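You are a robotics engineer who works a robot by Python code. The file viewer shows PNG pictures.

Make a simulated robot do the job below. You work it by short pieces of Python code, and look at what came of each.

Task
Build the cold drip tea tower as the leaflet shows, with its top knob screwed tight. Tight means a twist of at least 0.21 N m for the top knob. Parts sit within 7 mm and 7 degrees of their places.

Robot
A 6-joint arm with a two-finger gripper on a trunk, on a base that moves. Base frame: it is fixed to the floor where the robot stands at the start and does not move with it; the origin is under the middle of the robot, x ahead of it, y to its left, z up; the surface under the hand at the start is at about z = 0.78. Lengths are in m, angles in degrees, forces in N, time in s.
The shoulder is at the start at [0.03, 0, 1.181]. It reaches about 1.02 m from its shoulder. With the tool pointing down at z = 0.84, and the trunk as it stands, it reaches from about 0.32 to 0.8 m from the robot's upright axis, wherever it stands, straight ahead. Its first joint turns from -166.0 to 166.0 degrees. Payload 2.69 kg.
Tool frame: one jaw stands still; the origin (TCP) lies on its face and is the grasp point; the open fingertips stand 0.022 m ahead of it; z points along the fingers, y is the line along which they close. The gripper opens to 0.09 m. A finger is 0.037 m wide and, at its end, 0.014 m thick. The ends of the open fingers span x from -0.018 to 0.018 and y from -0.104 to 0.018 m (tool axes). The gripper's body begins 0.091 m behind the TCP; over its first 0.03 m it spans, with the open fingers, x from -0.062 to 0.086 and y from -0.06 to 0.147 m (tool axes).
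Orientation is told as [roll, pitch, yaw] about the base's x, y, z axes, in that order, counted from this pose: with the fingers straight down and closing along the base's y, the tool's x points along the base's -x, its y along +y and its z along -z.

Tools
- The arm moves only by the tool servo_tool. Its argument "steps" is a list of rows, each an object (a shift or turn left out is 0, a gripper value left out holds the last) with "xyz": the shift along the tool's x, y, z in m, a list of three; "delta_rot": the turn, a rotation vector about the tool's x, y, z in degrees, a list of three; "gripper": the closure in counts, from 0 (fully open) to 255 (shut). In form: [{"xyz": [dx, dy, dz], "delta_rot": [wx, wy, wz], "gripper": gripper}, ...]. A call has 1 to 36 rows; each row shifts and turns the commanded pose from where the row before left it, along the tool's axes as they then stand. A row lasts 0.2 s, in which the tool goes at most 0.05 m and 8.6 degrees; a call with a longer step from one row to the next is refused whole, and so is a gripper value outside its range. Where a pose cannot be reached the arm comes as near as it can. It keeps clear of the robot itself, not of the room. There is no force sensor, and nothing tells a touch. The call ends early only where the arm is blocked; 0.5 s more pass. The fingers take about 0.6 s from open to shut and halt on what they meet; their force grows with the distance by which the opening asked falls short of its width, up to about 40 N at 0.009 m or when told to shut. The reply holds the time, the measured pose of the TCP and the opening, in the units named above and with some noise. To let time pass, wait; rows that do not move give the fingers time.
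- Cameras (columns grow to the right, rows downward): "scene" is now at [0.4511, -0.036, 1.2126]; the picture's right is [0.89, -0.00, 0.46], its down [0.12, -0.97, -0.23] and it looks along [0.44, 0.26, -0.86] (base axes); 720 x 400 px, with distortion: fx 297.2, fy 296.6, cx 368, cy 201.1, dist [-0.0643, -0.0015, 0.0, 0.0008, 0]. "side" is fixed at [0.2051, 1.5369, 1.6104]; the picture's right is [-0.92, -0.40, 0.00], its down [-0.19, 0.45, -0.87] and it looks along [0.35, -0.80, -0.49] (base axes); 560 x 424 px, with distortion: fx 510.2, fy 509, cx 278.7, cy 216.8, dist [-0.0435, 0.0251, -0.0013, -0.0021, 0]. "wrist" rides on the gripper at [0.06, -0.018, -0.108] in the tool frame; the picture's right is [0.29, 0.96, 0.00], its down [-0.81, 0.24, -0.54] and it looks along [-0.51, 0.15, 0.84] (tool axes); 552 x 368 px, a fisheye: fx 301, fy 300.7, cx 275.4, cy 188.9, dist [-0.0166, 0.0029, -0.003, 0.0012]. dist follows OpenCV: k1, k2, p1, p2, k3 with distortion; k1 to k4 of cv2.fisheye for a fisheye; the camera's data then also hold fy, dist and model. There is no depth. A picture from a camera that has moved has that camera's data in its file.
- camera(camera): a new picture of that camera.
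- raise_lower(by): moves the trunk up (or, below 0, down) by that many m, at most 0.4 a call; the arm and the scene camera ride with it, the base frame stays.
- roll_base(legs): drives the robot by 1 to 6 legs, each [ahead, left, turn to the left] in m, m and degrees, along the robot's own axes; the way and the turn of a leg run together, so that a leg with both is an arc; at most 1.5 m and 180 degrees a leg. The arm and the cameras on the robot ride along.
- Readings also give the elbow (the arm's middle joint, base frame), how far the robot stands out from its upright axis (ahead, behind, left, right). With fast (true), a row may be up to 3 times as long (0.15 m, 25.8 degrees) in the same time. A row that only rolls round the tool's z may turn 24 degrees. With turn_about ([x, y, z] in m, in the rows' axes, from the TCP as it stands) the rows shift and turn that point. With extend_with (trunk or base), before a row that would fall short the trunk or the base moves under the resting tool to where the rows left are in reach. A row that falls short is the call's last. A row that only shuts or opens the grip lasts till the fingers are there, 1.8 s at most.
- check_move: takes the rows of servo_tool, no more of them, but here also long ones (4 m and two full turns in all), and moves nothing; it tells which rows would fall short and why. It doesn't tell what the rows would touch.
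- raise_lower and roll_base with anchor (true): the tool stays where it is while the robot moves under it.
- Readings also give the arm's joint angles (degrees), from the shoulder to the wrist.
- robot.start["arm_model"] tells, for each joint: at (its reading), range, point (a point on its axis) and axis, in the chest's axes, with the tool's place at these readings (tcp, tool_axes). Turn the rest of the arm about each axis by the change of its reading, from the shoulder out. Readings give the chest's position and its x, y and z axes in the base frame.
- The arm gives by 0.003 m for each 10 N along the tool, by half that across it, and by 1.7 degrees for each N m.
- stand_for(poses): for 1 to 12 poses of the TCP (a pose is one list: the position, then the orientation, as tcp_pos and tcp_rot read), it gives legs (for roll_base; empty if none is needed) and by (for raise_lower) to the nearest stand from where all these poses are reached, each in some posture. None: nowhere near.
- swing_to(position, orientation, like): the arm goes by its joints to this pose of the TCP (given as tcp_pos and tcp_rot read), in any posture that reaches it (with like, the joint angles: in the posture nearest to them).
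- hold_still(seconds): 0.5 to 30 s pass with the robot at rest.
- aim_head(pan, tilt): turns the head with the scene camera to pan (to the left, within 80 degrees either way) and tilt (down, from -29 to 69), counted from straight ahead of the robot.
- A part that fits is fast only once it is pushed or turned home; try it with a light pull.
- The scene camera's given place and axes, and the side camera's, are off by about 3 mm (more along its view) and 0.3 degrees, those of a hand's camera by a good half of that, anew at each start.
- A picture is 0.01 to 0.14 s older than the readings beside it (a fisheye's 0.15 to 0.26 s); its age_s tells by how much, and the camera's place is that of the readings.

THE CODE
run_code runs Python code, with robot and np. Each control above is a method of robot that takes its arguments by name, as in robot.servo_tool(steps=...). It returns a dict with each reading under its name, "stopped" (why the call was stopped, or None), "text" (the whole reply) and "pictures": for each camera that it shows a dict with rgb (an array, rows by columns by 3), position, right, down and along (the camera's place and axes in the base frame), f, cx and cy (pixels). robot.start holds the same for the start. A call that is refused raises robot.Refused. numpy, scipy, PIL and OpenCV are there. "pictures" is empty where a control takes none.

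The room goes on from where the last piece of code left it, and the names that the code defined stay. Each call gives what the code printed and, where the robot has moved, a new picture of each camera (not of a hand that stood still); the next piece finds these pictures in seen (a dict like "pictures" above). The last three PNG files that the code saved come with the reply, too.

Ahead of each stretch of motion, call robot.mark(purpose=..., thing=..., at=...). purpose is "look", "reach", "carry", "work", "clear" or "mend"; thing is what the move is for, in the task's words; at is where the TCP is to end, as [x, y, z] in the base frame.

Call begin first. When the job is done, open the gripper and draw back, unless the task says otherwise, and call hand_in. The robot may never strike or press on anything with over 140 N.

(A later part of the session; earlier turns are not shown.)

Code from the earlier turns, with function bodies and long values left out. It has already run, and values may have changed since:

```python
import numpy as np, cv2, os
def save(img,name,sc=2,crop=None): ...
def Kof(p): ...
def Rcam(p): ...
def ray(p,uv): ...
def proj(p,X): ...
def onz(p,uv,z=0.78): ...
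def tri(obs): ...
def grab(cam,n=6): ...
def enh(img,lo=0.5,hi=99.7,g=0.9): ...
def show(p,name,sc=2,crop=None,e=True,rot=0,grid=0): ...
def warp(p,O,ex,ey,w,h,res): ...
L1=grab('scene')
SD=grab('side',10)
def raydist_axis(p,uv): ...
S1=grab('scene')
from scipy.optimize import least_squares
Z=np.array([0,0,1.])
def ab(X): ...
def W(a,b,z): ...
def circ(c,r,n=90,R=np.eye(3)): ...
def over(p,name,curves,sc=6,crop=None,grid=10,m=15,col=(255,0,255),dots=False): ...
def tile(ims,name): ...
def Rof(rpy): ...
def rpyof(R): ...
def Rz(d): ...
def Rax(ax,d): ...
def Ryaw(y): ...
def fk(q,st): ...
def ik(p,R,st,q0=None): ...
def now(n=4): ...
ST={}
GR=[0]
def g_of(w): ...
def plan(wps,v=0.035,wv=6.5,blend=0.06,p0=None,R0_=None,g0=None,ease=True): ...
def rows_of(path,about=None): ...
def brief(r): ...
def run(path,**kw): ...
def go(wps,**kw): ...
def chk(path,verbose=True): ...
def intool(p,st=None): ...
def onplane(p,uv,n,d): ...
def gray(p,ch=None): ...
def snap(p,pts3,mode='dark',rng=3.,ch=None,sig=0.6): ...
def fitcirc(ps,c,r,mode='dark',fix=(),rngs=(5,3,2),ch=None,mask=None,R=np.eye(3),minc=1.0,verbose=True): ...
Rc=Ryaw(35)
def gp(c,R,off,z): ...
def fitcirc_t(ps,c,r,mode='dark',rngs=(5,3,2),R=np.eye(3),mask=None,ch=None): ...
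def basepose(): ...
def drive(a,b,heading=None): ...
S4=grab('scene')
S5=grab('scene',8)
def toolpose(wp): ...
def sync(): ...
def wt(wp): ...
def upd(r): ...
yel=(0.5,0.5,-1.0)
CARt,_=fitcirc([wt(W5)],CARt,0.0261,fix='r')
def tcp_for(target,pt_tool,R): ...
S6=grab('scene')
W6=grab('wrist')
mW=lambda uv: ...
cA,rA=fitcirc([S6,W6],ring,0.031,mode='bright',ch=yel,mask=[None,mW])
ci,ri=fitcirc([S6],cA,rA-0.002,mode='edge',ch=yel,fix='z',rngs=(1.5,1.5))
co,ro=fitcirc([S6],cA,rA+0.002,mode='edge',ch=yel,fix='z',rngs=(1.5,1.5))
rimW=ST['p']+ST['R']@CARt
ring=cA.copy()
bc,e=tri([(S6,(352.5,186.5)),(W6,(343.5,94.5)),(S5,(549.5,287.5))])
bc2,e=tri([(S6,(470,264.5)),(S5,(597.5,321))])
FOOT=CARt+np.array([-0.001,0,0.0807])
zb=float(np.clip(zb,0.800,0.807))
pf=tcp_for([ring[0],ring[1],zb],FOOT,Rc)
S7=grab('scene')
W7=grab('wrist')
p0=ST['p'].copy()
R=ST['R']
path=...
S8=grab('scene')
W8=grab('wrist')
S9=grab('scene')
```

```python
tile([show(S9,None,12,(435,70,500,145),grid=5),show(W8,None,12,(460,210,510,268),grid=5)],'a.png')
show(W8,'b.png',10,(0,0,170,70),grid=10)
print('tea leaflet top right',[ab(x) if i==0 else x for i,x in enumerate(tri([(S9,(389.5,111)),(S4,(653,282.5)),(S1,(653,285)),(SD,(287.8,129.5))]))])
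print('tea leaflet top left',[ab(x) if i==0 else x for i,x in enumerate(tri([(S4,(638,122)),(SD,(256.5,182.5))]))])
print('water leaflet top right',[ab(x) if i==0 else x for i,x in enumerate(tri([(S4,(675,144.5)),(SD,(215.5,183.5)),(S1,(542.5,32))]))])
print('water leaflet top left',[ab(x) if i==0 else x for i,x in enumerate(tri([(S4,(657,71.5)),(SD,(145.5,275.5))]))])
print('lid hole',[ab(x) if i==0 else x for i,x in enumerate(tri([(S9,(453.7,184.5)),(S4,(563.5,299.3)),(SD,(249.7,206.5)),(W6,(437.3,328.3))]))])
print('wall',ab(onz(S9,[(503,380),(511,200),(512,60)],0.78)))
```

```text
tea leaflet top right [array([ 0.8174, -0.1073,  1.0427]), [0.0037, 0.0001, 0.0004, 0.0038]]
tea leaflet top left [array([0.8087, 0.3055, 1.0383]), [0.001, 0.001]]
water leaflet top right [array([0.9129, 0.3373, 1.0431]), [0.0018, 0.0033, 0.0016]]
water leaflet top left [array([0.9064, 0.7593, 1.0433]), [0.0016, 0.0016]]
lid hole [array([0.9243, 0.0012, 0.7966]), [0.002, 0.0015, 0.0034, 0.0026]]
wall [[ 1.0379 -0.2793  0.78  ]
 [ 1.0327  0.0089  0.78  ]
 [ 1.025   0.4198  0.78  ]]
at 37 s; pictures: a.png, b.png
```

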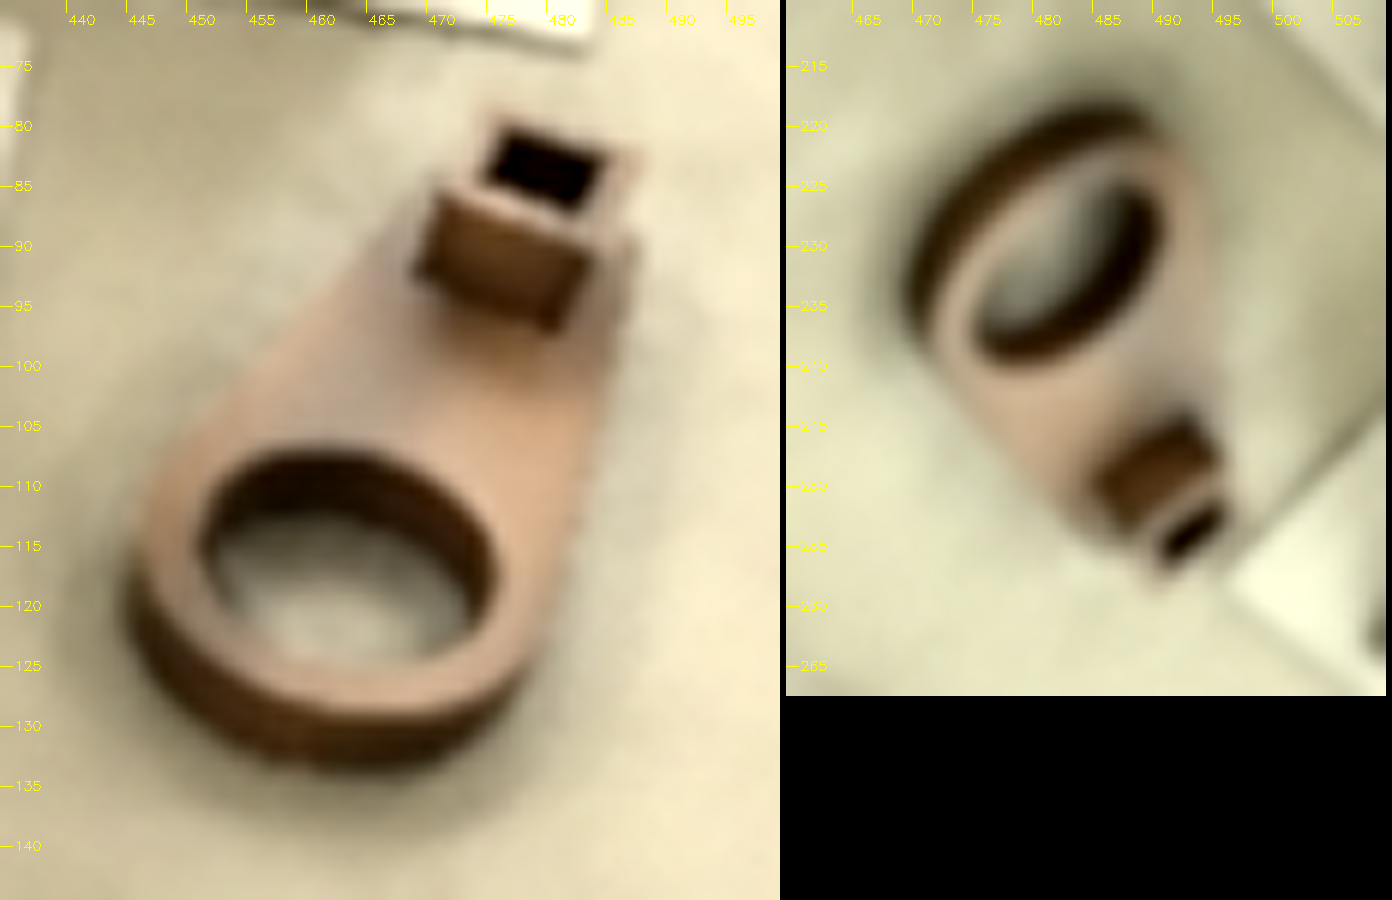

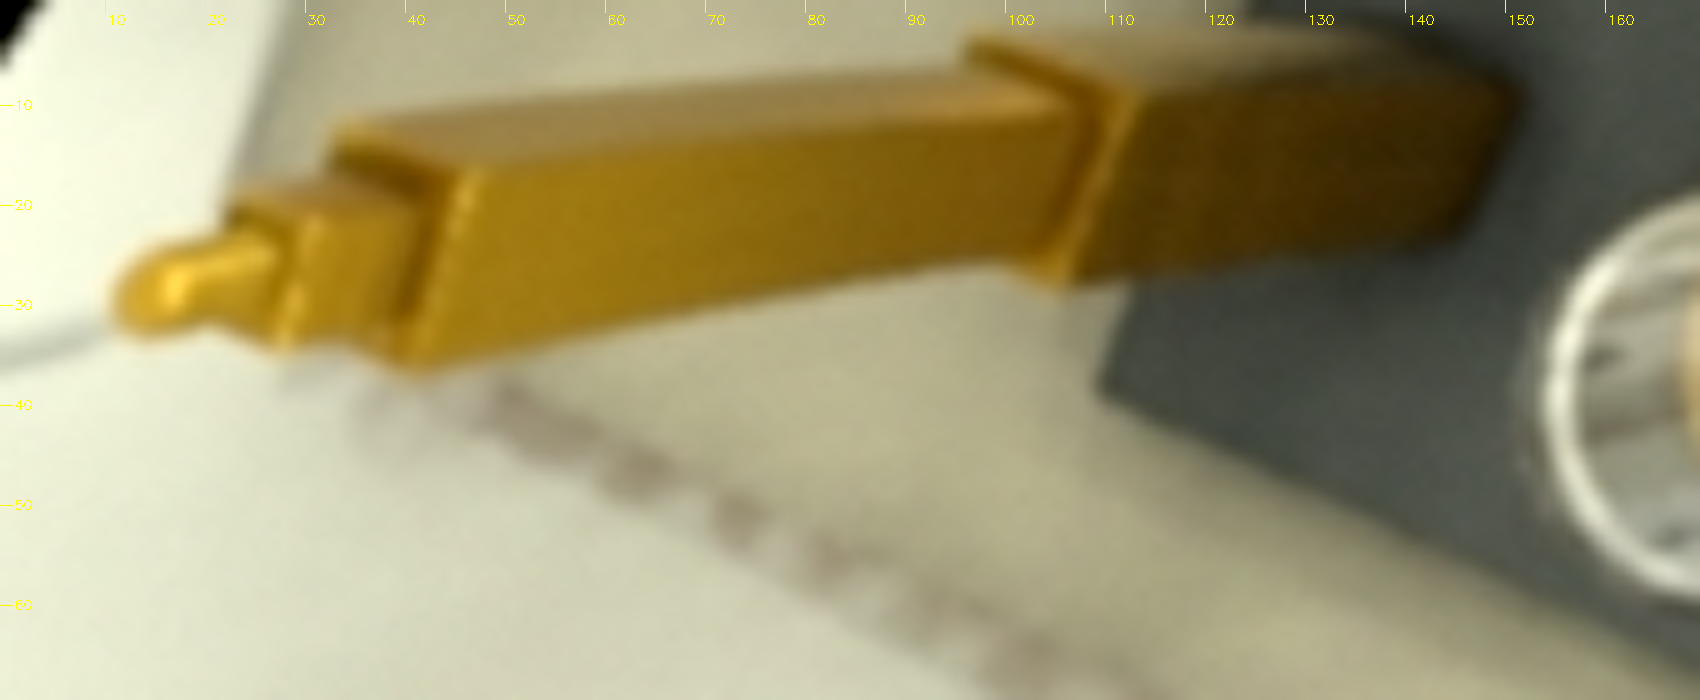

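```python
def T(obs,name=''):
    X,e=tri(obs); print(name,ab(X),e); return X
lr=T([(S9,(463.3,116)),(W8,(482.5,232)),(W6,(452,348))],'round hole')
ls=T([(S9,(479.7,83.6)),(W8,(493.2,253.8))],'square hole top')
for z in (0.794,0.798):
    e=onz(S9,[(450.6,114.5),(476,118),(463,125),(461,106.3),(446,114),(480,119),(464,129)],z); print(z,'\n',ab(e))
print('sq',ab(onz(S9,[(479.7,83.6)],0.818)), 'hub foot',ab(onz(S9,[(469,92.5),(481,97.5)],0.796)))
# post model
def sq(c,h,z,yaw):
    R=Rz(10.5+yaw); return np.array([np.r_[c[:2],z]+R@np.array([sx*h,sy*h,0]) for sx,sy in [(-1,-1),(-1,1),(1,1),(1,-1),(-1,-1)]])
# corners: index 1 = (-a,+b) near-left, 2=(+a,+b), 0=(-a,-b)
obs=[(W8,'lo',1,(113,8.3)),(W8,'lo',2,(105.7,29)),(W8,'lo',0,(96,3.3)),
     (W8,'mid',1,(47,16.5)),(W8,'mid',2,(41,36.8)),(W8,'mid',0,(32.7,12.2)),
     (W8,'top',1,(31.3,21)),(W8,'top',2,(28,34.6)),(W8,'top',0,(22.3,18.5)),
     (W8,'tip',0,(14.5,29)),(L1,'tip',0,(574.5,155)),(SD,'tip',0,(290.8,79.5)),
     (W6,'lo',1,(147,14.5)),(W6,'lo',2,(117,51.5)),
     (L1,'lo',2,(520.3,113.3)),(L1,'lo',0,(511.5,126.8)),(L1,'mid',2,(565,142)),(L1,'mid',0,(558,152.5)),(L1,'top',2,(570.5,148)),(L1,'top',0,(566,154.5))]
def fpost(x):
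    c=W(x[0],x[1],0); out=[]
    for p,k,i,uv in obs:
        X=np.r_[c[:2],x[9]] if k=='tip' else sq(c,x[3+2*['lo','mid','top'].index(k)],x[4+2*['lo','mid','top'].index(k)],x[2])[i]
        out.append(proj(p,X)[0]-uv)
    return np.concatenate(out)
o=least_squares(fpost,[0.918,-0.659,0,0.011,0.92,0.008,1.04,0.005,1.055,1.07],loss='soft_l1'); print(o.x); print(o.fun.round(1))
POST=o.x.copy()
print('base edge dir', ab(onz(S6,[(241,356),(352.5,186.5),(470,264.5)],0.805)))
```

```text
round hole [0.9244 0.1763 0.7902] [0.0023, 0.0035, 0.0013]
square hole top [0.949  0.2886 0.7922] [0.0013, 0.0013]
0.794 
 [[0.899  0.1722 0.794 ]
 [0.9507 0.1771 0.794 ]
 [0.9269 0.1501 0.794 ]
 [0.9171 0.2021 0.794 ]
 [0.8897 0.1709 0.794 ]
 [0.9589 0.1766 0.794 ]
 [0.93   0.1399 0.794 ]]
0.798 
 [[0.8987 0.1678 0.798 ]
 [0.9498 0.1727 0.798 ]
 [0.9262 0.146  0.798 ]
 [0.9166 0.1976 0.798 ]
 [0.8894 0.1666 0.798 ]
 [0.9579 0.1723 0.798 ]
 [0.9293 0.1359 0.798 ]]
sq [0.9448 0.2543 0.818 ] hub foot [[0.9291 0.2474 0.796 ]
 [0.9556 0.2391 0.796 ]]
[ 0.9227 -0.6643  3.5345  0.0122  0.9288  0.0088  1.0399  0.0056  1.055   1.068 ]
[ 0.2  0.3  0.2 -0.6  0.9 -0.3 -0.5  0.2  0.3  0.   0.5  0.1 -0.1  0.6  0.1  0.3  0.5  0.2  0.   0.1 -0.3  0.3 -0.8 -0.1 -0.3 -0.6  0.1  0.1  0.8
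  0.2 -0.2  0.7  0.8  0.2 -0.7  0.4  0.5  0.3 -0.5  0.6]
base edge dir [[ 0.8666 -0.7028  0.805 ]
 [ 0.8627 -0.5179  0.805 ]
 [ 0.9775 -0.5164  0.805 ]]
at 37 s; pictures: none, as the robot has not moved
```

```python
T([(SD,(398,155)),(S4,(337.5,214))],'spout tip')
LAr=W(0.924,0.174,0.795)
Rl=Ryaw(172)
def st_at(a,b,dz=0):
    st=dict(ST); p,h=basepose(); st['chest position']=np.array(ST['chest position'])+W(a,b,0)-p+Z*dz; return st
def segdist(p,q,u,v):
    t=np.linspace(0,1,60)[:,None]; return np.linalg.norm((p+(q-p)*t)[:,None]-(u+(v-u)*np.linspace(0,1,200)[:,None])[None],axis=2).min()
EDGE_T=(W(0.8174,-0.1073,1.043),W(0.81,0.3055,1.043))
for bb in (-0.05,0.0,0.05):
    st=st_at(0.2,bb); pg=gp(LAr,Rl,0.036,0.803)
    q,e=ik(pg,Rl,st,[-20,65,0,65,0,45,-160]); pts=fk(q,st)[2]
    print(bb,q.round(0),round(e,4),'forearm-edge',segdist(pts[4],pts[5],*EDGE_T).round(3))
```

```text
spout tip [ 0.4503 -0.2465  0.9307] [0.0048, 0.0048]
-0.05 [ -28.   75.    0.   55.    0.   50. -156.] 0.0 forearm-edge 0.068
0.0 [ -24.   73.    0.   59.    0.   48. -160.] 0.0 forearm-edge 0.071
0.05 [ -20.   71.    0.   62.    0.   46. -164.] 0.0 forearm-edge 0.072
at 37 s; pictures: none, as the robot has not moved
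```

```python
pg=gp(LAr,Rl,0.036,0.803)
robot.mark(purpose="reach",thing="lower arm",at=pg.tolist())
upd(robot.aim_head(pan=0,tilt=20))
r=drive(0.20,0.01)
ph=gp(LAr,Rl,0.039,1.09); 
path=plan([(W(0.90,0.10,1.12),Ryaw(95),g_of(0.05)),(ph,Rl,g_of(0.031)),(np.r_[ph[:2],1.0],Rl)],wv=8,v=0.025,blend=0.02)
chk(path)
```

```text
t 42.0 abz [0.916  0.0542 1.1386] rpy [0.3, 0.0, 25.2] w 0.0681 q [-15.9, 43.1, 0.0, 63.7, 0.3, 73.0, -11.3] stopped None
base ab [0.2049 0.0231 0.    ] -1.9 [0.739, 0.27, 0.304, 0.27]
0 [0.916  0.0542 1.1386] [-16.  44.   0.  63.   0.  73. -12.] 0.0 elbow [0.55 0.03 1.45]
4 [0.9113 0.0676 1.1331] [-17.  43.   0.  64.   0.  72. -34.] 0.0 elbow [0.54 0.04 1.45]
8 [0.9052 0.0853 1.126 ] [-19.  43.   0.  66.   0.  71. -63.] 0.0 elbow [0.54 0.05 1.45]
12 [0.9013 0.1023 1.118 ] [-20.  43.   0.  68.   0.  69. -92.] 0.0 elbow [0.54 0.05 1.45]
16 [0.9087 0.1165 1.106 ] [ -21.   45.    0.   66.    0.   69. -122.] 0.0 elbow [0.55 0.06 1.44]
20 [0.9161 0.1307 1.0939] [ -22.   47.    0.   64.    0.   69. -152.] 0.0 elbow [0.56 0.07 1.43]
24 [0.9186 0.1354 1.0249] [ -23.   51.    0.   66.    0.   62. -162.] 0.0 elbow [0.57 0.07 1.4 ]
26 [0.9186 0.1354 1.    ] [ -23.   53.    0.   67.    0.   60. -162.] 0.0 elbow [0.58 0.08 1.39]
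every row is in reach
at 42 s; pictures: scene, wrist, side
```

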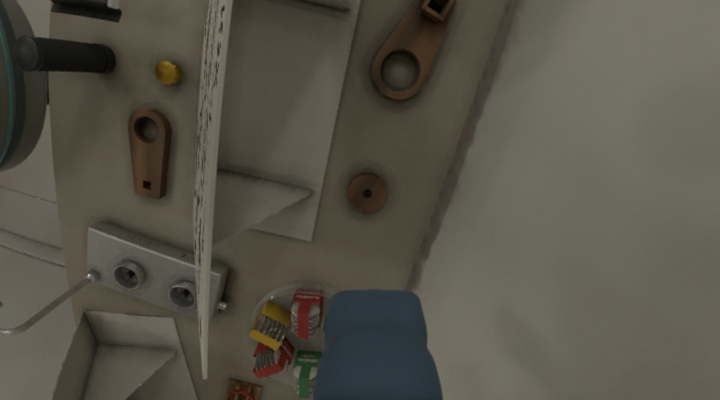

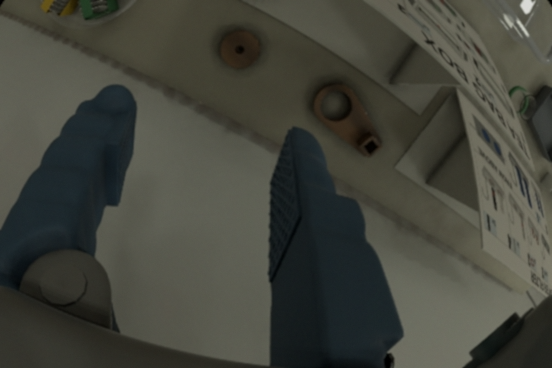

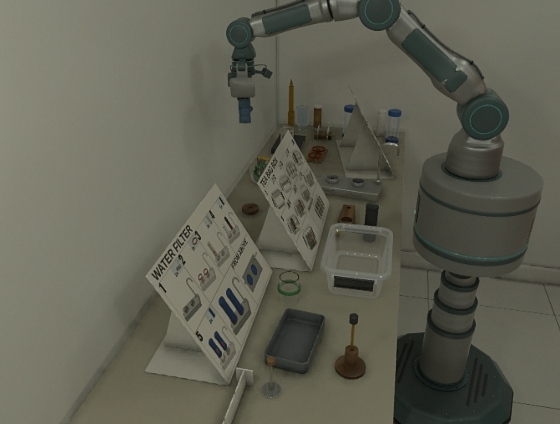

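```python
S10=grab('scene'); W10=grab('wrist')
print('wall',ab(onz(S10,[(509,10),(462,150),(424,260),(519,10),(470,150)],0.78)))
tile([show(S10,None,9,(360,0,465,110),grid=10),show(W10,None,9,(300,70,395,165),grid=10)],'a.png')
tile([show(S10,None,9,(115,45,200,205),grid=10),show(S10,None,9,(335,160,400,225),grid=10)],'b.png')
```

```text
wall [[ 1.0415  0.2862  0.78  ]
 [ 1.0444  0.0969  0.78  ]
 [ 1.0485 -0.0912  0.78  ]
 [ 1.0543  0.2901  0.78  ]
 [ 1.0558  0.1     0.78  ]]
at 42 s; pictures: a.png, b.png
```

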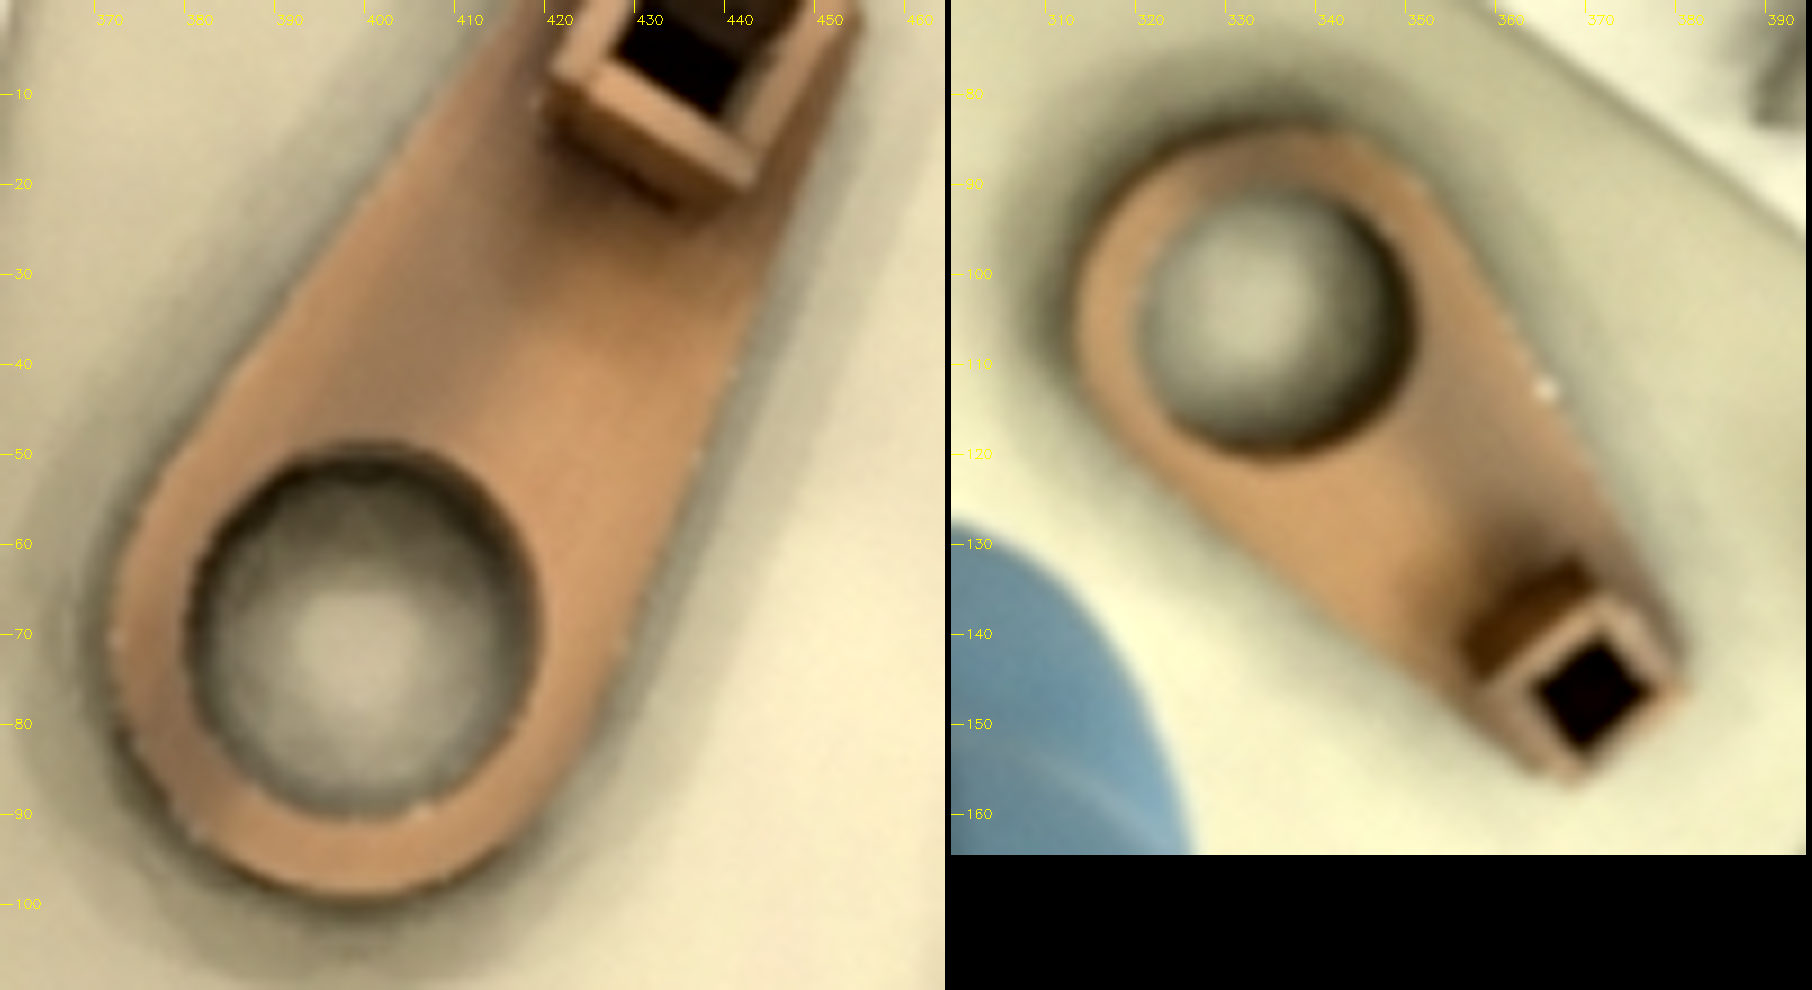

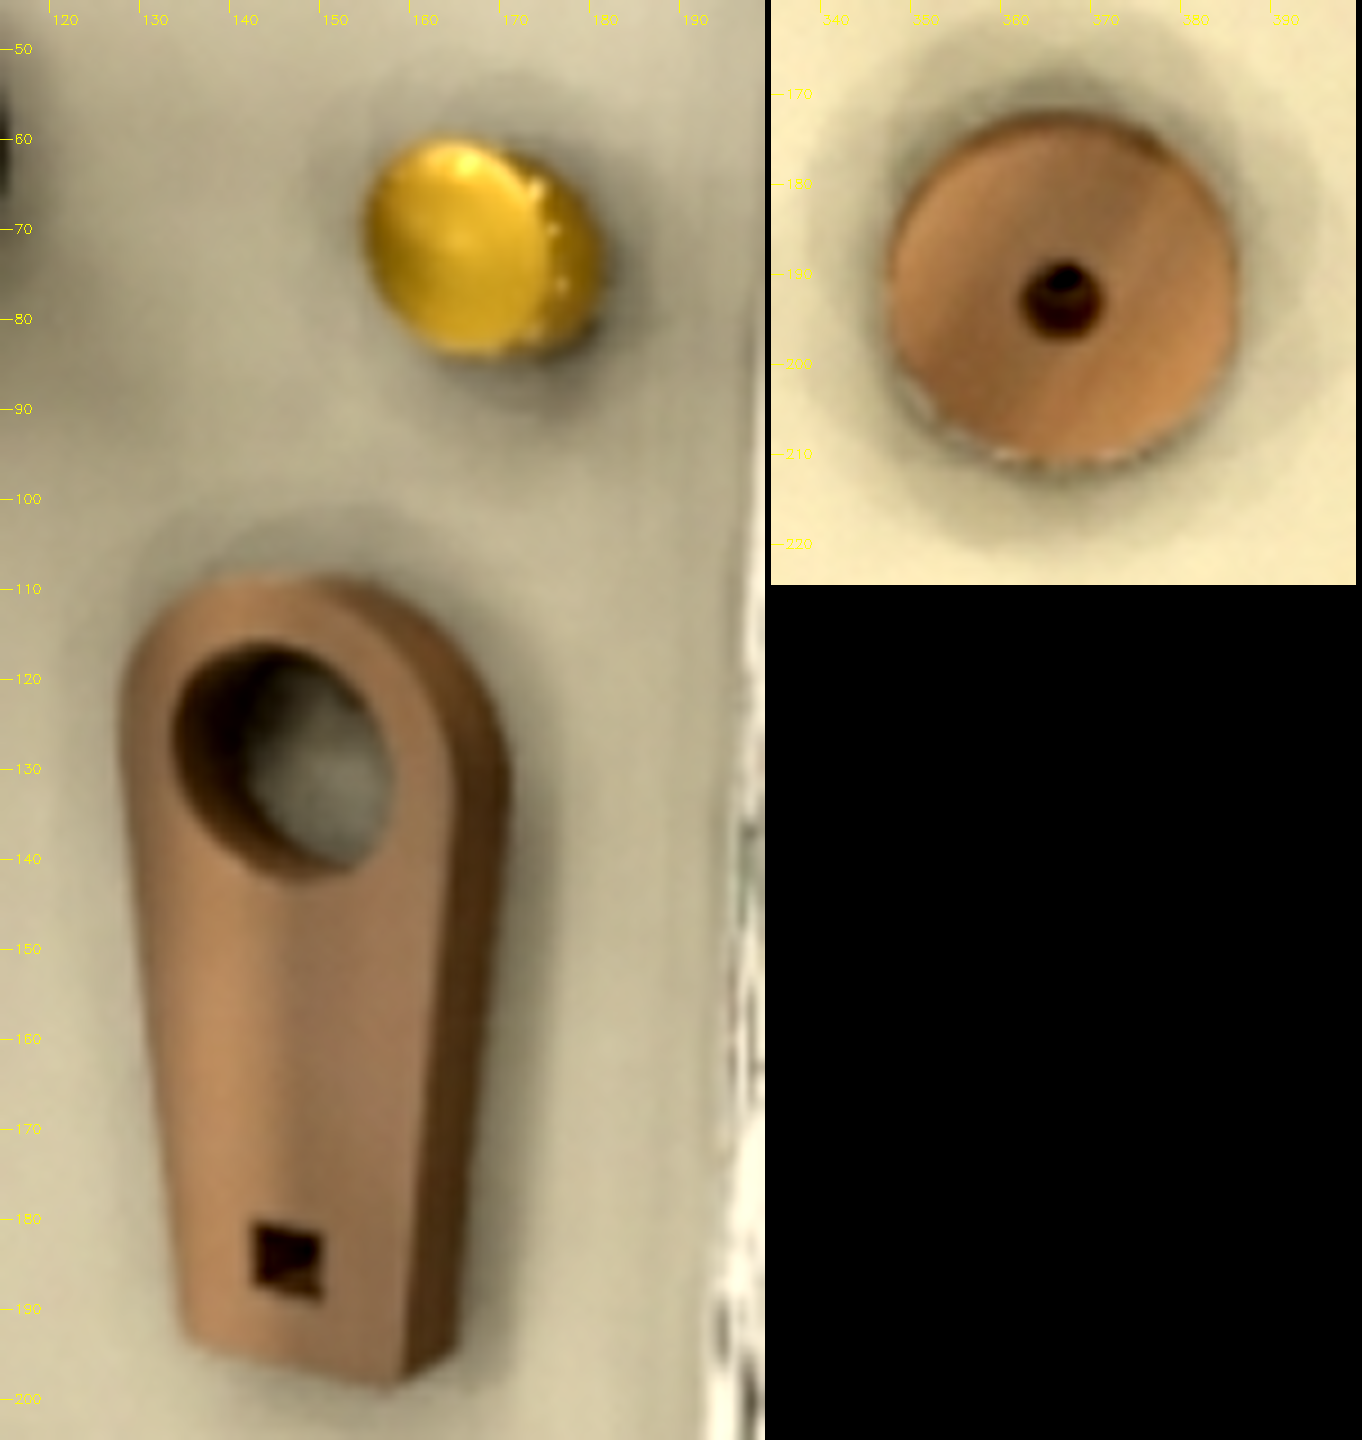

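```python
brn=(1.0,-0.3,-0.7)
lidc=T([(S10,(366.8,192.8)),(W10,(239.7,49.3))],'lid hole')
lr=T([(S10,(399.7,69.7)),(W10,(335.7,105.5))],'round hole')
cl,rl=fitcirc([S10,W10],lr,0.026,mode='edge',ch=brn,rngs=(3,2,1.5))
T([(S10,(438.8,13)),(W10,(369.8,153.3))],'sq corner a'); T([(S10,(427.3,6)),(W10,(370.8,140.3))],'sq corner b')
print('sq',ab(onz(W10,[(370.8,140.3),(377.5,146.3),(369.8,153.3),(364,146.3)],0.816)))
print('edge',ab(onz(S10,[(50,110),(53,160),(68,300)],0.78)))
print('knob',ab(onz(S10,(165,72),0.798)),'upper round',ab(onz(S10,(145.8,129.3),0.796)),'upper sq',ab(onz(S10,(146.3,184.5),0.796)))
SD10=grab('side')
print('tcp in side',proj(SD10,[ST['p']+ST['R']@np.array([x,0.009,0.022]) for x in (-0.018,0.018)]))
show(SD10,'a.png',8,(210,10,300,135),grid=10)
```

```text
lid hole [0.9274 0.0004 0.7877] [0.0008, 0.0008]
round hole [0.9266 0.1772 0.7805] [0.0009, 0.0009]
fit [0.8782 0.3424 0.7828 0.0262] ab [0.9259 0.1766 0.7828] n 180 med res 0.25
sq corner a [0.9426 0.23   0.873 ] [0.0012, 0.0012]
sq corner b [0.9363 0.251  0.8112] [0.0016, 0.0016]
sq [[0.9371 0.248  0.816 ]
 [0.9389 0.2647 0.816 ]
 [0.9561 0.2617 0.816 ]
 [0.9518 0.245  0.816 ]]
edge [[ 0.4252  0.0053  0.78  ]
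 [ 0.4252 -0.075   0.78  ]
 [ 0.4192 -0.3609  0.78  ]]
knob [0.6239 0.0996 0.798 ] upper round [0.5987 0.0159 0.796 ] upper sq [ 0.6009 -0.068   0.796 ]
tcp in side [[237.3841 122.1583]
 [249.4291 122.0215]]
at 42 s; pictures: a.png
```

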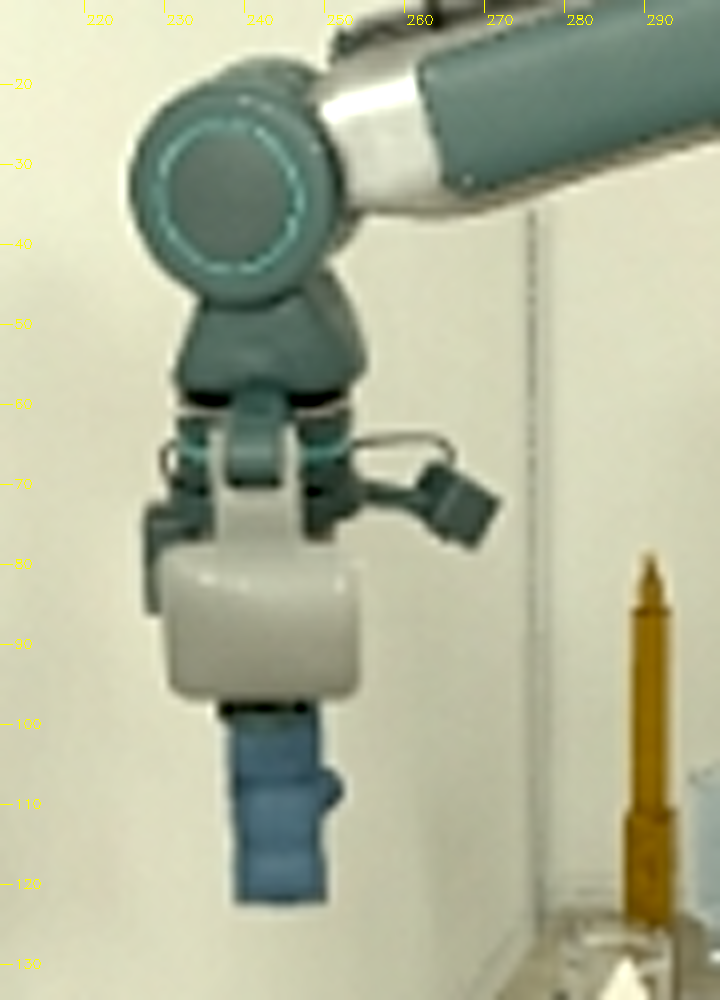

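```python
LAr=W(0.9245,0.1735,0.795); Rl=Ryaw(171)
ph=gp(LAr,Rl,0.039,1.08)
path=plan([(W(0.90,0.10,1.12),Ryaw(95),g_of(0.05)),(ph,Rl,g_of(0.031)),(np.r_[ph[:2],0.865],Rl)],wv=8,v=0.028,blend=0.02)
r=run(path)
S11=grab('scene'); W11=grab('wrist')
show(W11,'b.png',3,grid=20); show(S11,'a.png',2.5,grid=50)
```

```text
t 48.5 abz [0.9163 0.1346 0.8653] rpy [0.0, -0.3, -178.5] w 0.0315 q [-22.7, 64.1, 0.0, 67.0, 0.1, 48.8, -160.8] stopped None
  err mm [-2.1 -0.4  0.3] deg [ 0.07 -0.    0.03]
at 48 s; pictures: scene, wrist, side, b.png, a.png
```

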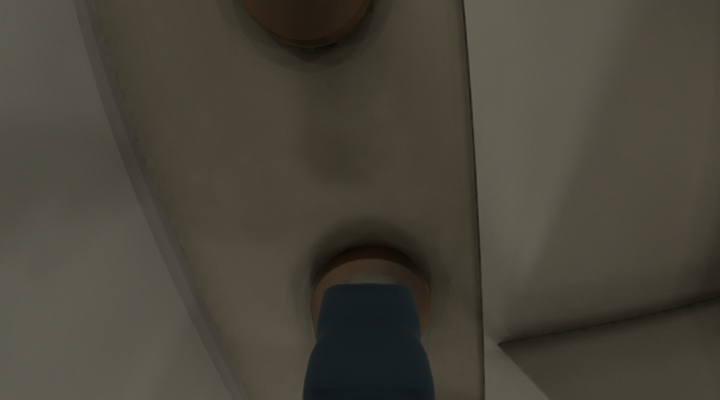

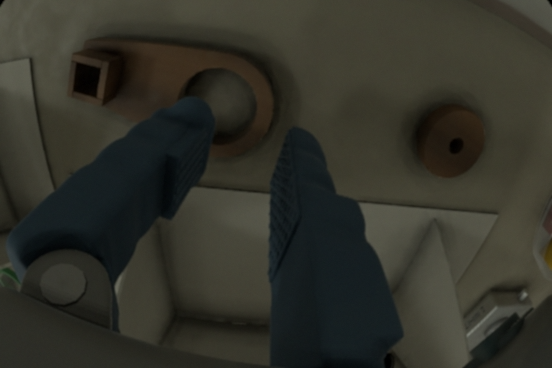

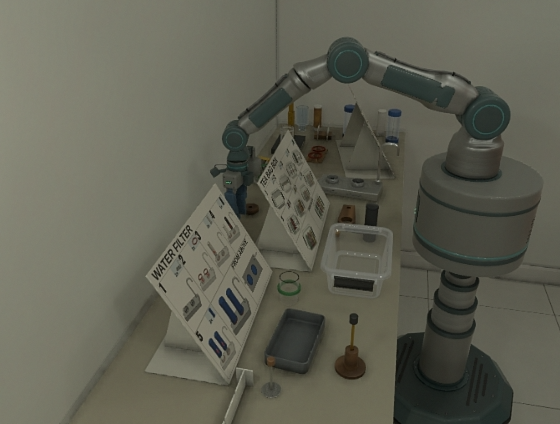

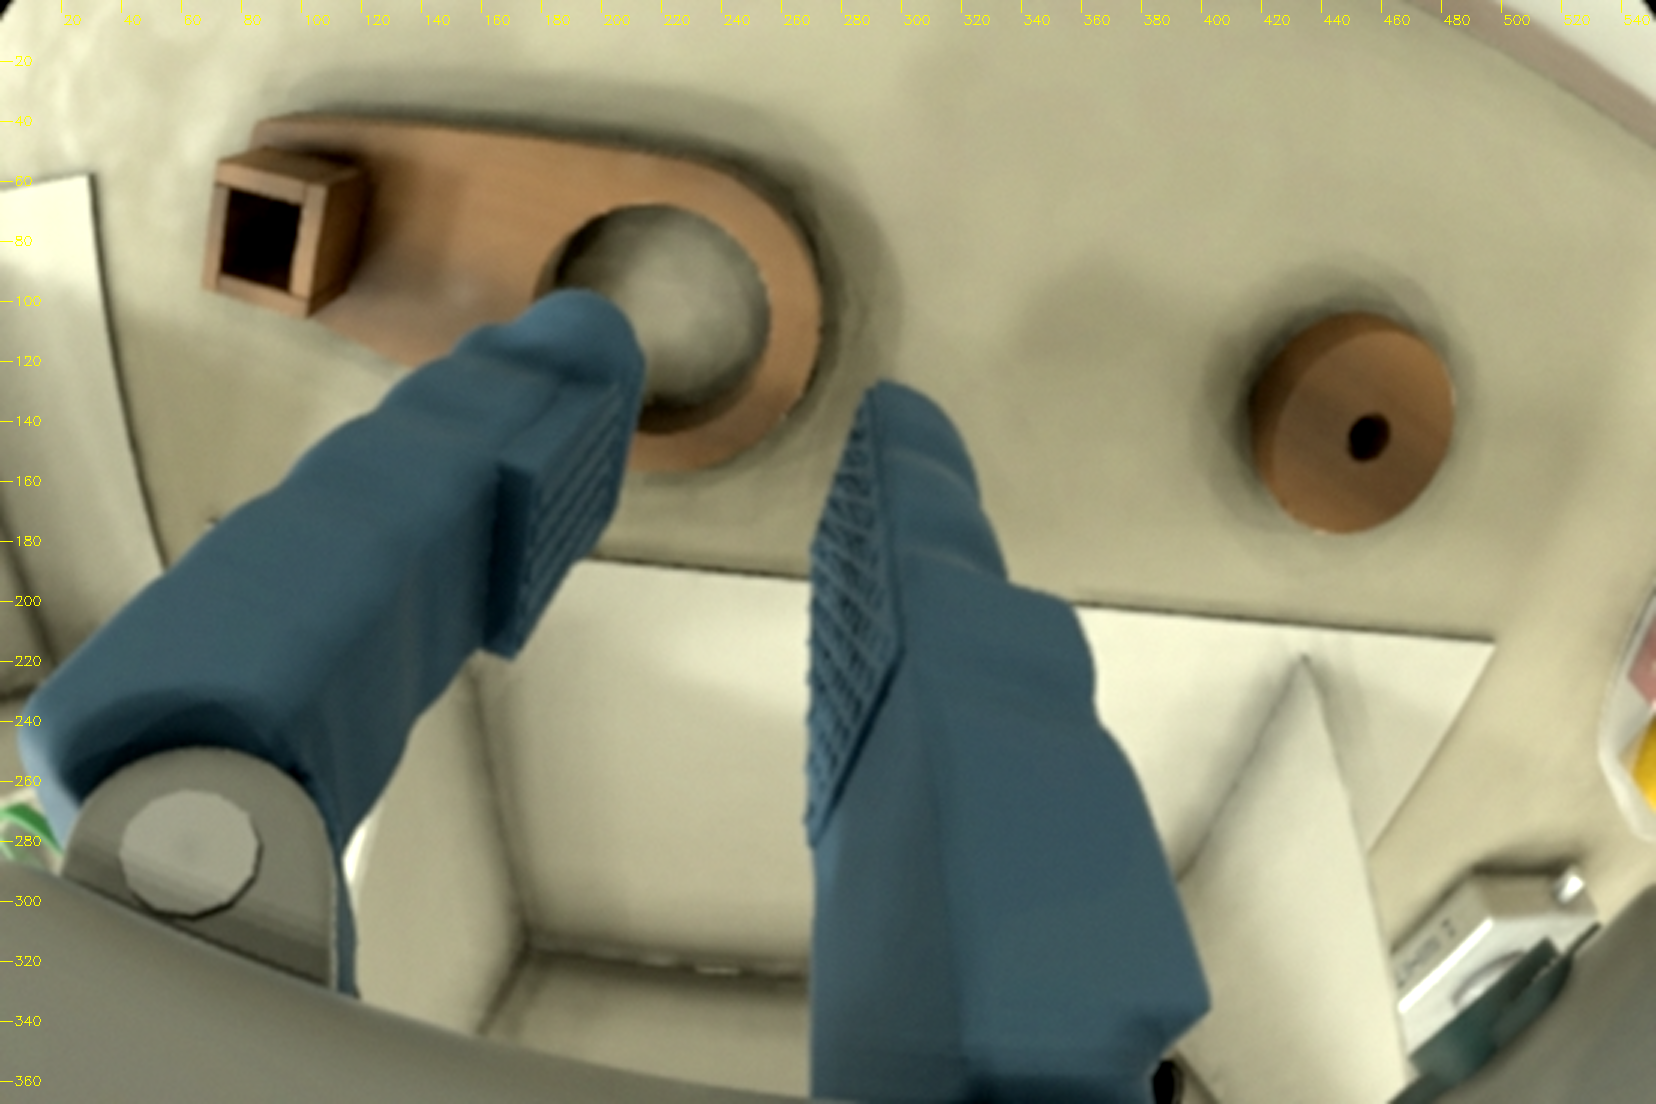

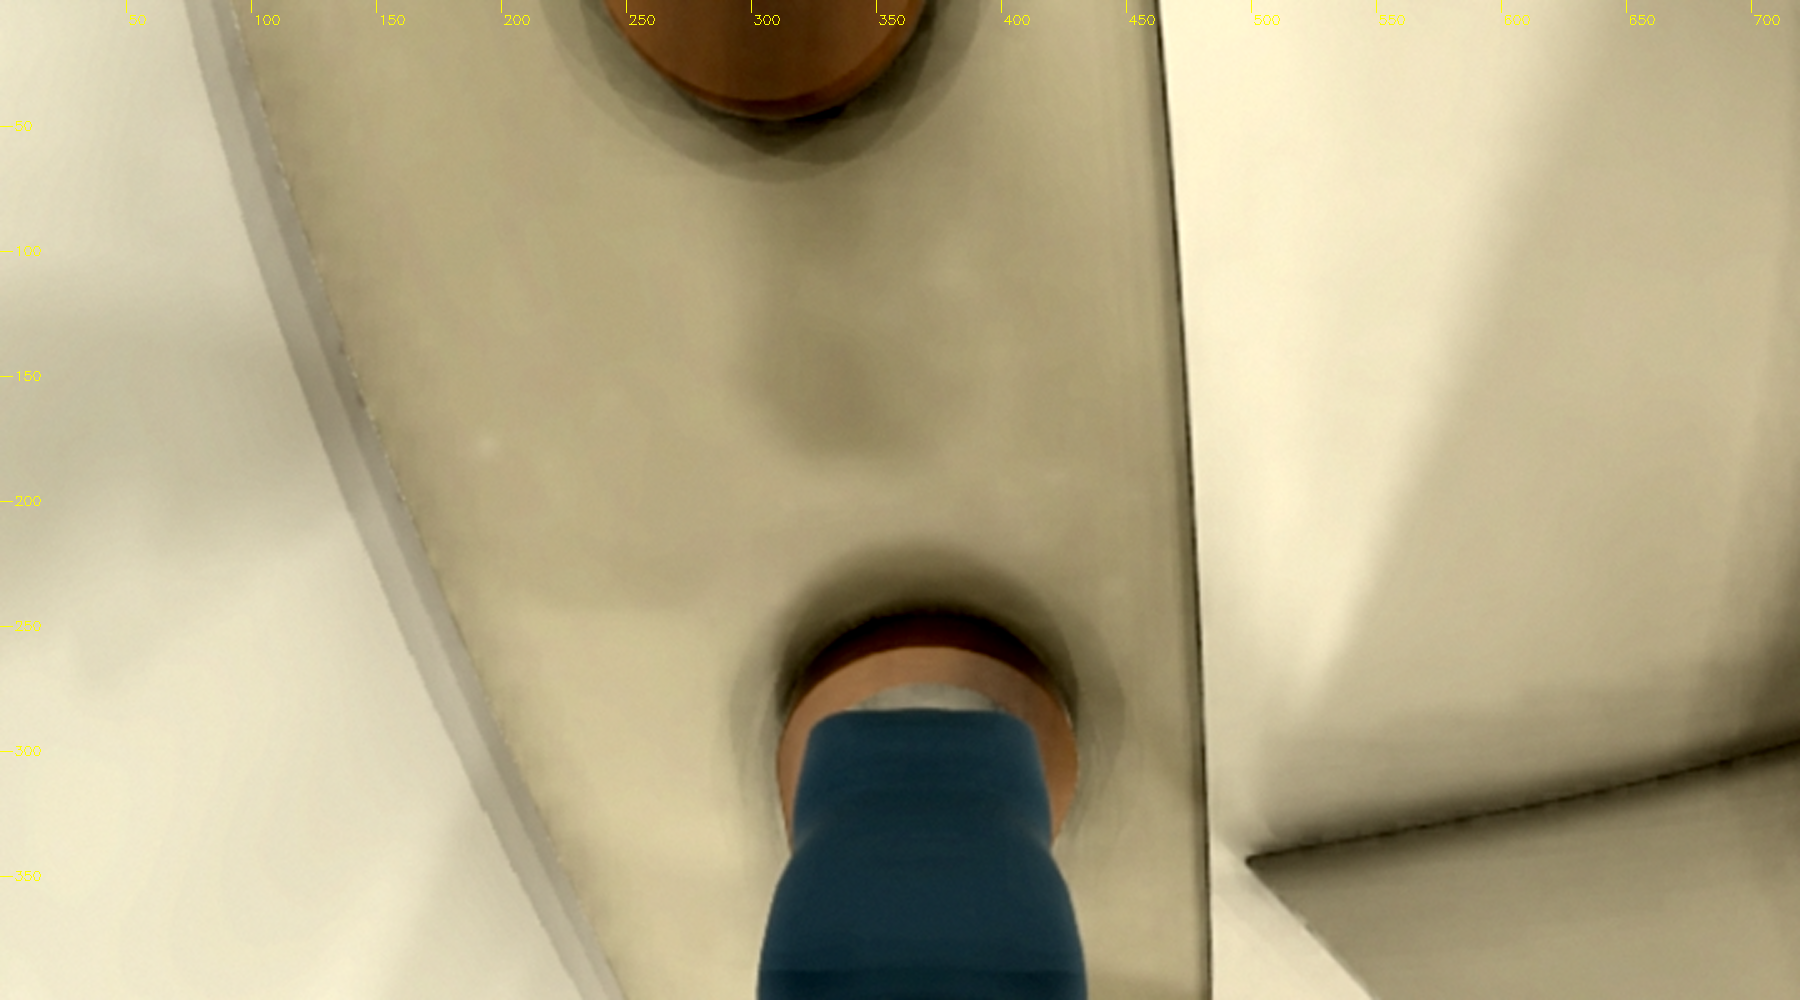

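```python
WC=wt(W11); WC.pop('rgb')
for x in (0.014,0.017):
    print('near edge',x,'\n',onplane(WC,[(205,130),(177,156),(193,96),(214,118)],(1,0,0),x)); print('far edge\n',onplane(WC,[(205,168),(170,219)],(1,0,0),-x))
print('open09',onplane(WC,np.array([(245,335),(245,430)])/3,(1,0,0),0.016))
print('fixed tip',onplane(WC,[(293,126.5),(318,150)],(1,0,0),0.0175))
T([(W11,(498,213)),(S10,(311.3,240.3)),(S9,(404,233)),(W8,(439,153))],'leaflet foot corner')
lidc=T([(W11,(455.5,145)),(W10,(239.7,49.3))],'lid hole')
m11=lambda uv:(uv[:,0]>214)|(uv[:,1]<92)
cl,rl=fitcirc([W11,W10],W(0.9245,0.1735,0.793),0.026,mode='edge',ch=brn,rngs=(6,3,1.5),mask=[m11,None])
cl2,rl2=fitcirc([W11,S11,W10],cl,0.0355,mode='edge',ch=brn,rngs=(3,2,1.5),mask=[lambda uv:(uv[:,0]>235),lambda uv:uv[:,1]<310,lambda uv:(uv[:,0]<335)&(uv[:,1]<112)])
show(W11,'a.png',12,(58,35,135,115),grid=5)
tile([over(W11,None,[circ(cl,rl),circ(cl2,rl2)],sc=6,dots=True),over(S11,None,[circ(cl,rl),circ(cl2,rl2),circ(np.r_[cl2[:2],0.78],rl2)],sc=6,dots=True)],'b.png')
```

```text
near edge 0.014 
 [[ 0.014  -0.0334 -0.0026]
 [ 0.014  -0.0374 -0.0273]
 [ 0.014  -0.0481  0.035 ]
 [ 0.014  -0.0326  0.0121]]
far edge
 [[-0.014  -0.0324  0.0167]
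 [-0.014  -0.0376 -0.0253]]
near edge 0.017 
 [[ 0.017  -0.0325 -0.0094]
 [ 0.017  -0.0362 -0.0325]
 [ 0.017  -0.0463  0.0258]
 [ 0.017  -0.0317  0.0043]]
far edge
 [[-0.017  -0.0329  0.0217]
 [-0.017  -0.0384 -0.022 ]]
open09 [[ 0.016  -0.081  -0.0156]
 [ 0.016  -0.0668 -0.0371]]
fixed tip [[ 0.0175  0.002   0.018 ]
 [ 0.0175  0.0114 -0.001 ]]
leaflet foot corner [ 0.8598 -0.1035  0.7787] [0.002, 0.001, 0.0021, 0.0017]
lid hole [0.9247 0.0019 0.7965] [0.0025, 0.0025]
fit [0.8782 0.3355 0.8014 0.0251] ab [0.9246 0.1699 0.8014] n 106 med res 0.14
fit [0.8773 0.3406 0.7955 0.0381] ab [0.9247 0.175  0.7955] n 48 med res 0.26
at 48 s; pictures: a.png, b.png
```

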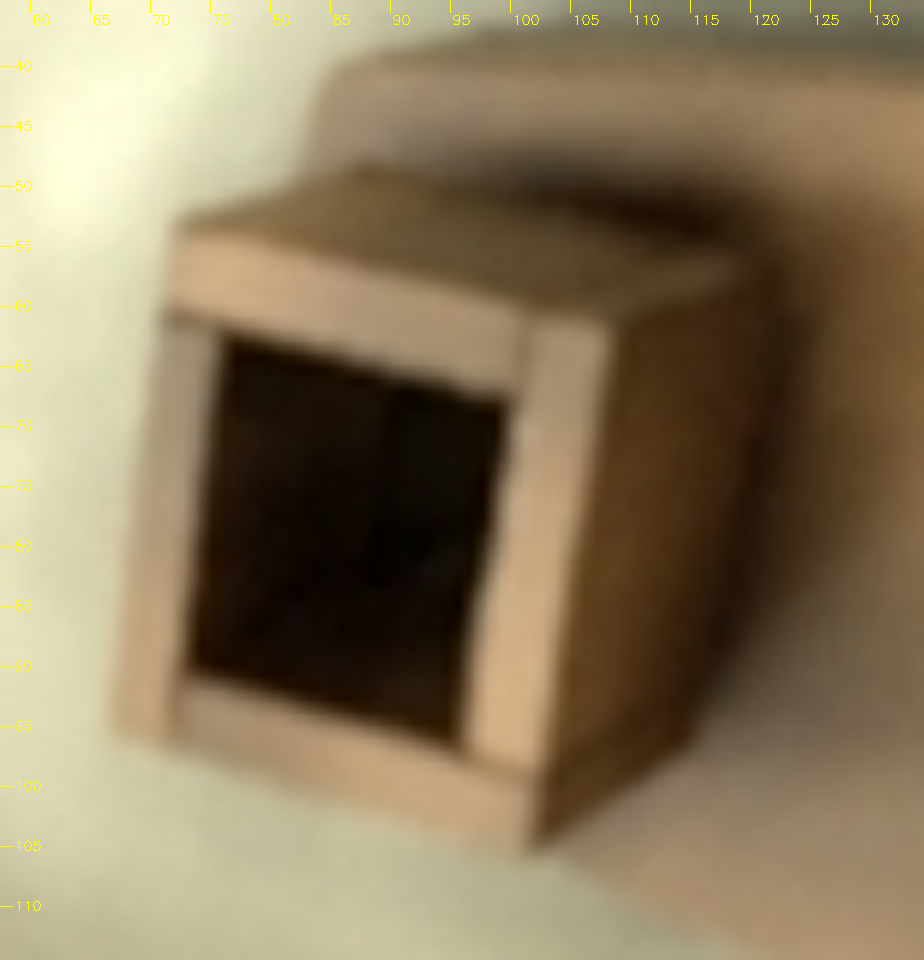

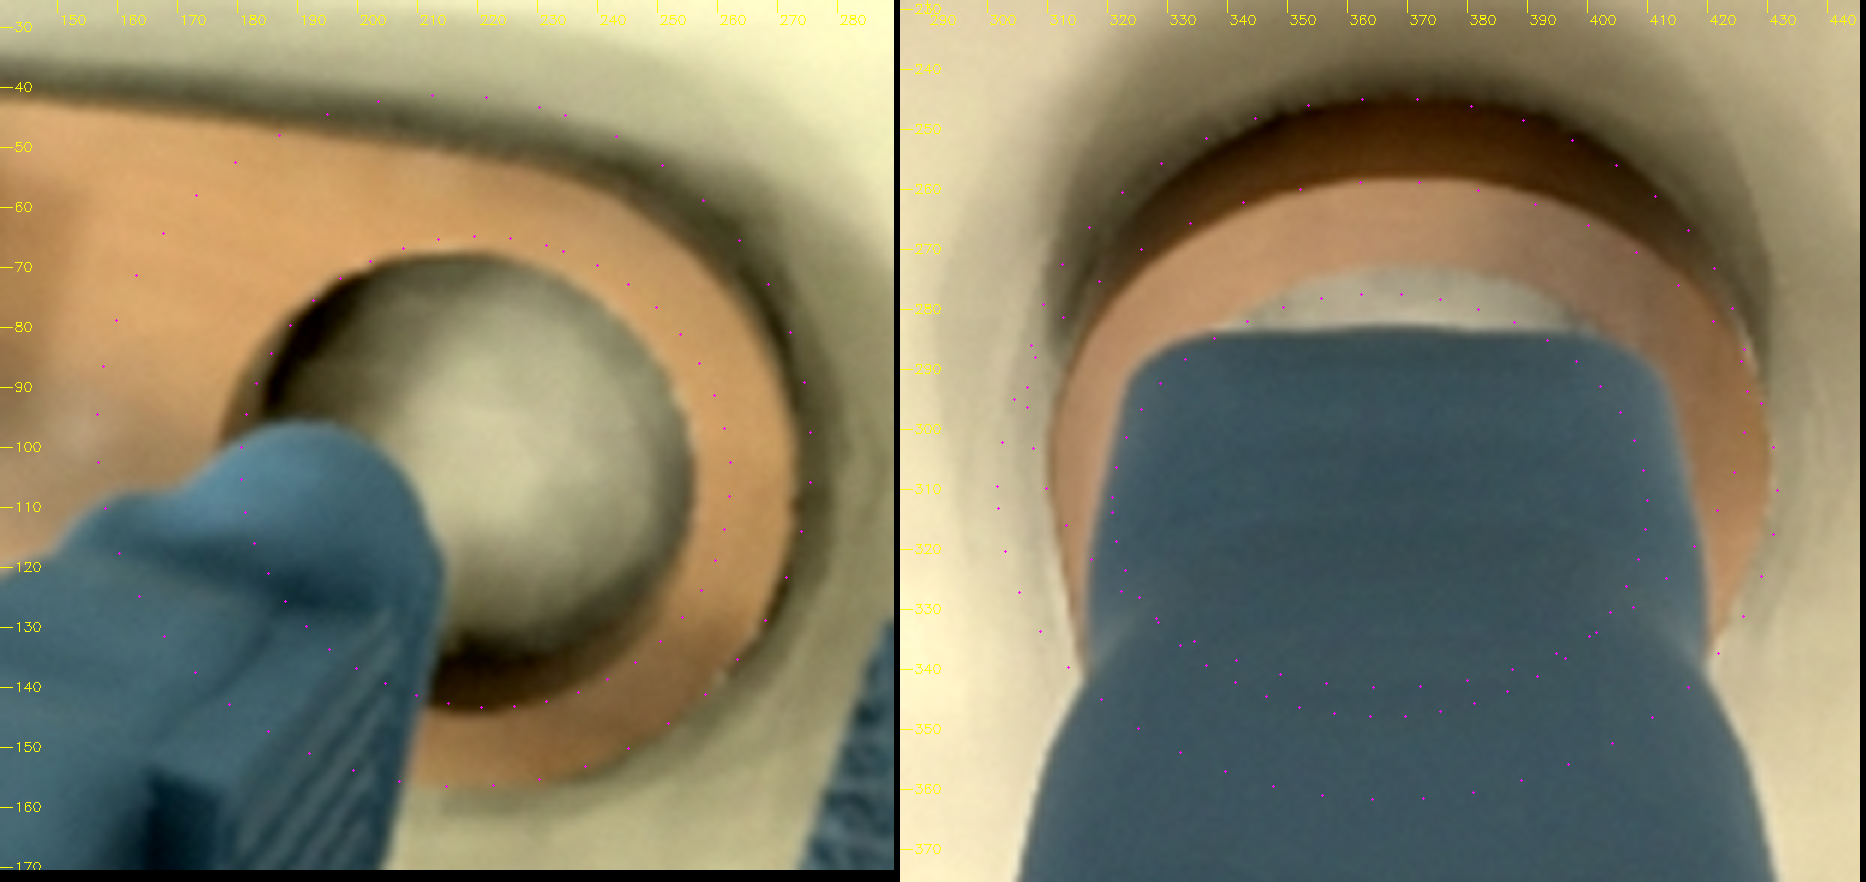

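```python
def cdist(p,curve,pts):
    uv=proj(p,curve); pts=np.array(pts,float); a=uv[:-1]; d=uv[1:]-a; L=(d*d).sum(1)+1e-12
    t=np.clip(((pts[:,None]-a[None])*d[None]).sum(2)/L,0,1); df=pts[:,None]-(a[None]+t[...,None]*d[None]); n=np.linalg.norm(df,axis=2); k=n.argmin(1); i=np.arange(len(pts))
    return n[i,k]*np.sign(d[k,0]*df[i,k,1]-d[k,1]*df[i,k,0])
inW=[(215,67.5),(240,77),(254,97),(256,110),(250,128),(235,140),(217,144.3),(196,73),(183,87)]
outW=[(273,108),(268.5,85),(255,66),(265,134),(245,151),(222,157)]
outS=[(370,258.3),(340,263.5),(400,263.5),(319,282),(422,283),(310,307),(430.5,305)]
inS=[(370,272.5),(345,280),(395,280)]
botS=[(370,245),(340,253),(400,252.5)]
def f(x,useS=True,z=None):
    c=np.array([x[0],x[1],x[2] if z is None else z]); o=[cdist(W11,circ(c,x[3],200),inW),cdist(W11,circ(c,x[4],200),outW)]
    if useS: o+=[cdist(S11,circ(c,x[4],200),outS),cdist(S11,circ(c,x[3],200),inS),cdist(S11,circ(c-Z*x[5],x[4],200),botS)]
    return np.concatenate(o)
x0=np.r_[W(0.9245,0.1735,0.795),0.026,0.035,0.015]
o=least_squares(f,x0); print('both',ab(o.x[:3]),o.x[3:],np.abs(o.fun).max())
o2=least_squares(lambda x:f(x,False,0.795),x0); print('wrist',ab(np.r_[o2.x[:2],0.795]),o2.x[3:5],np.abs(o2.fun).max())
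print('in tool',ST['R'].T@(o.x[:3]-ST['p']),ST['R'].T@(np.r_[o2.x[:2],0.795]-ST['p']))
sqW=[(75.7,62.5),(100.3,67.6),(96,96.7),(72.7,90.7)]
for z in (0.812,0.816,0.82):
    e=onz(W11,sqW,z); print(z,ab(e.mean(0)),np.linalg.norm(e-np.roll(e,1,0),axis=1),np.linalg.norm(e.mean(0)[:2]-o2.x[:2]))
LAfit=o.x.copy()
```

```text
both [0.9216 0.1732 0.7942] [0.0251 0.0353 0.0145] 1.999294616766663
wrist [0.9212 0.1736 0.795 ] [0.0251 0.0355] 0.75042870648907
in tool [-0.0008 -0.0388  0.0712] [-0.0012 -0.0392  0.0703]
0.812 [0.9407 0.2568 0.812 ] [0.019  0.0196 0.0192 0.0193] 0.08541334079162666
0.816 [0.9416 0.254  0.816 ] [0.0186 0.0191 0.0187 0.0188] 0.08293917551068321
0.82 [0.9426 0.2512 0.82  ] [0.0181 0.0186 0.0182 0.0183] 0.08049637524485387
at 48 s; pictures: none, as the robot has not moved
```

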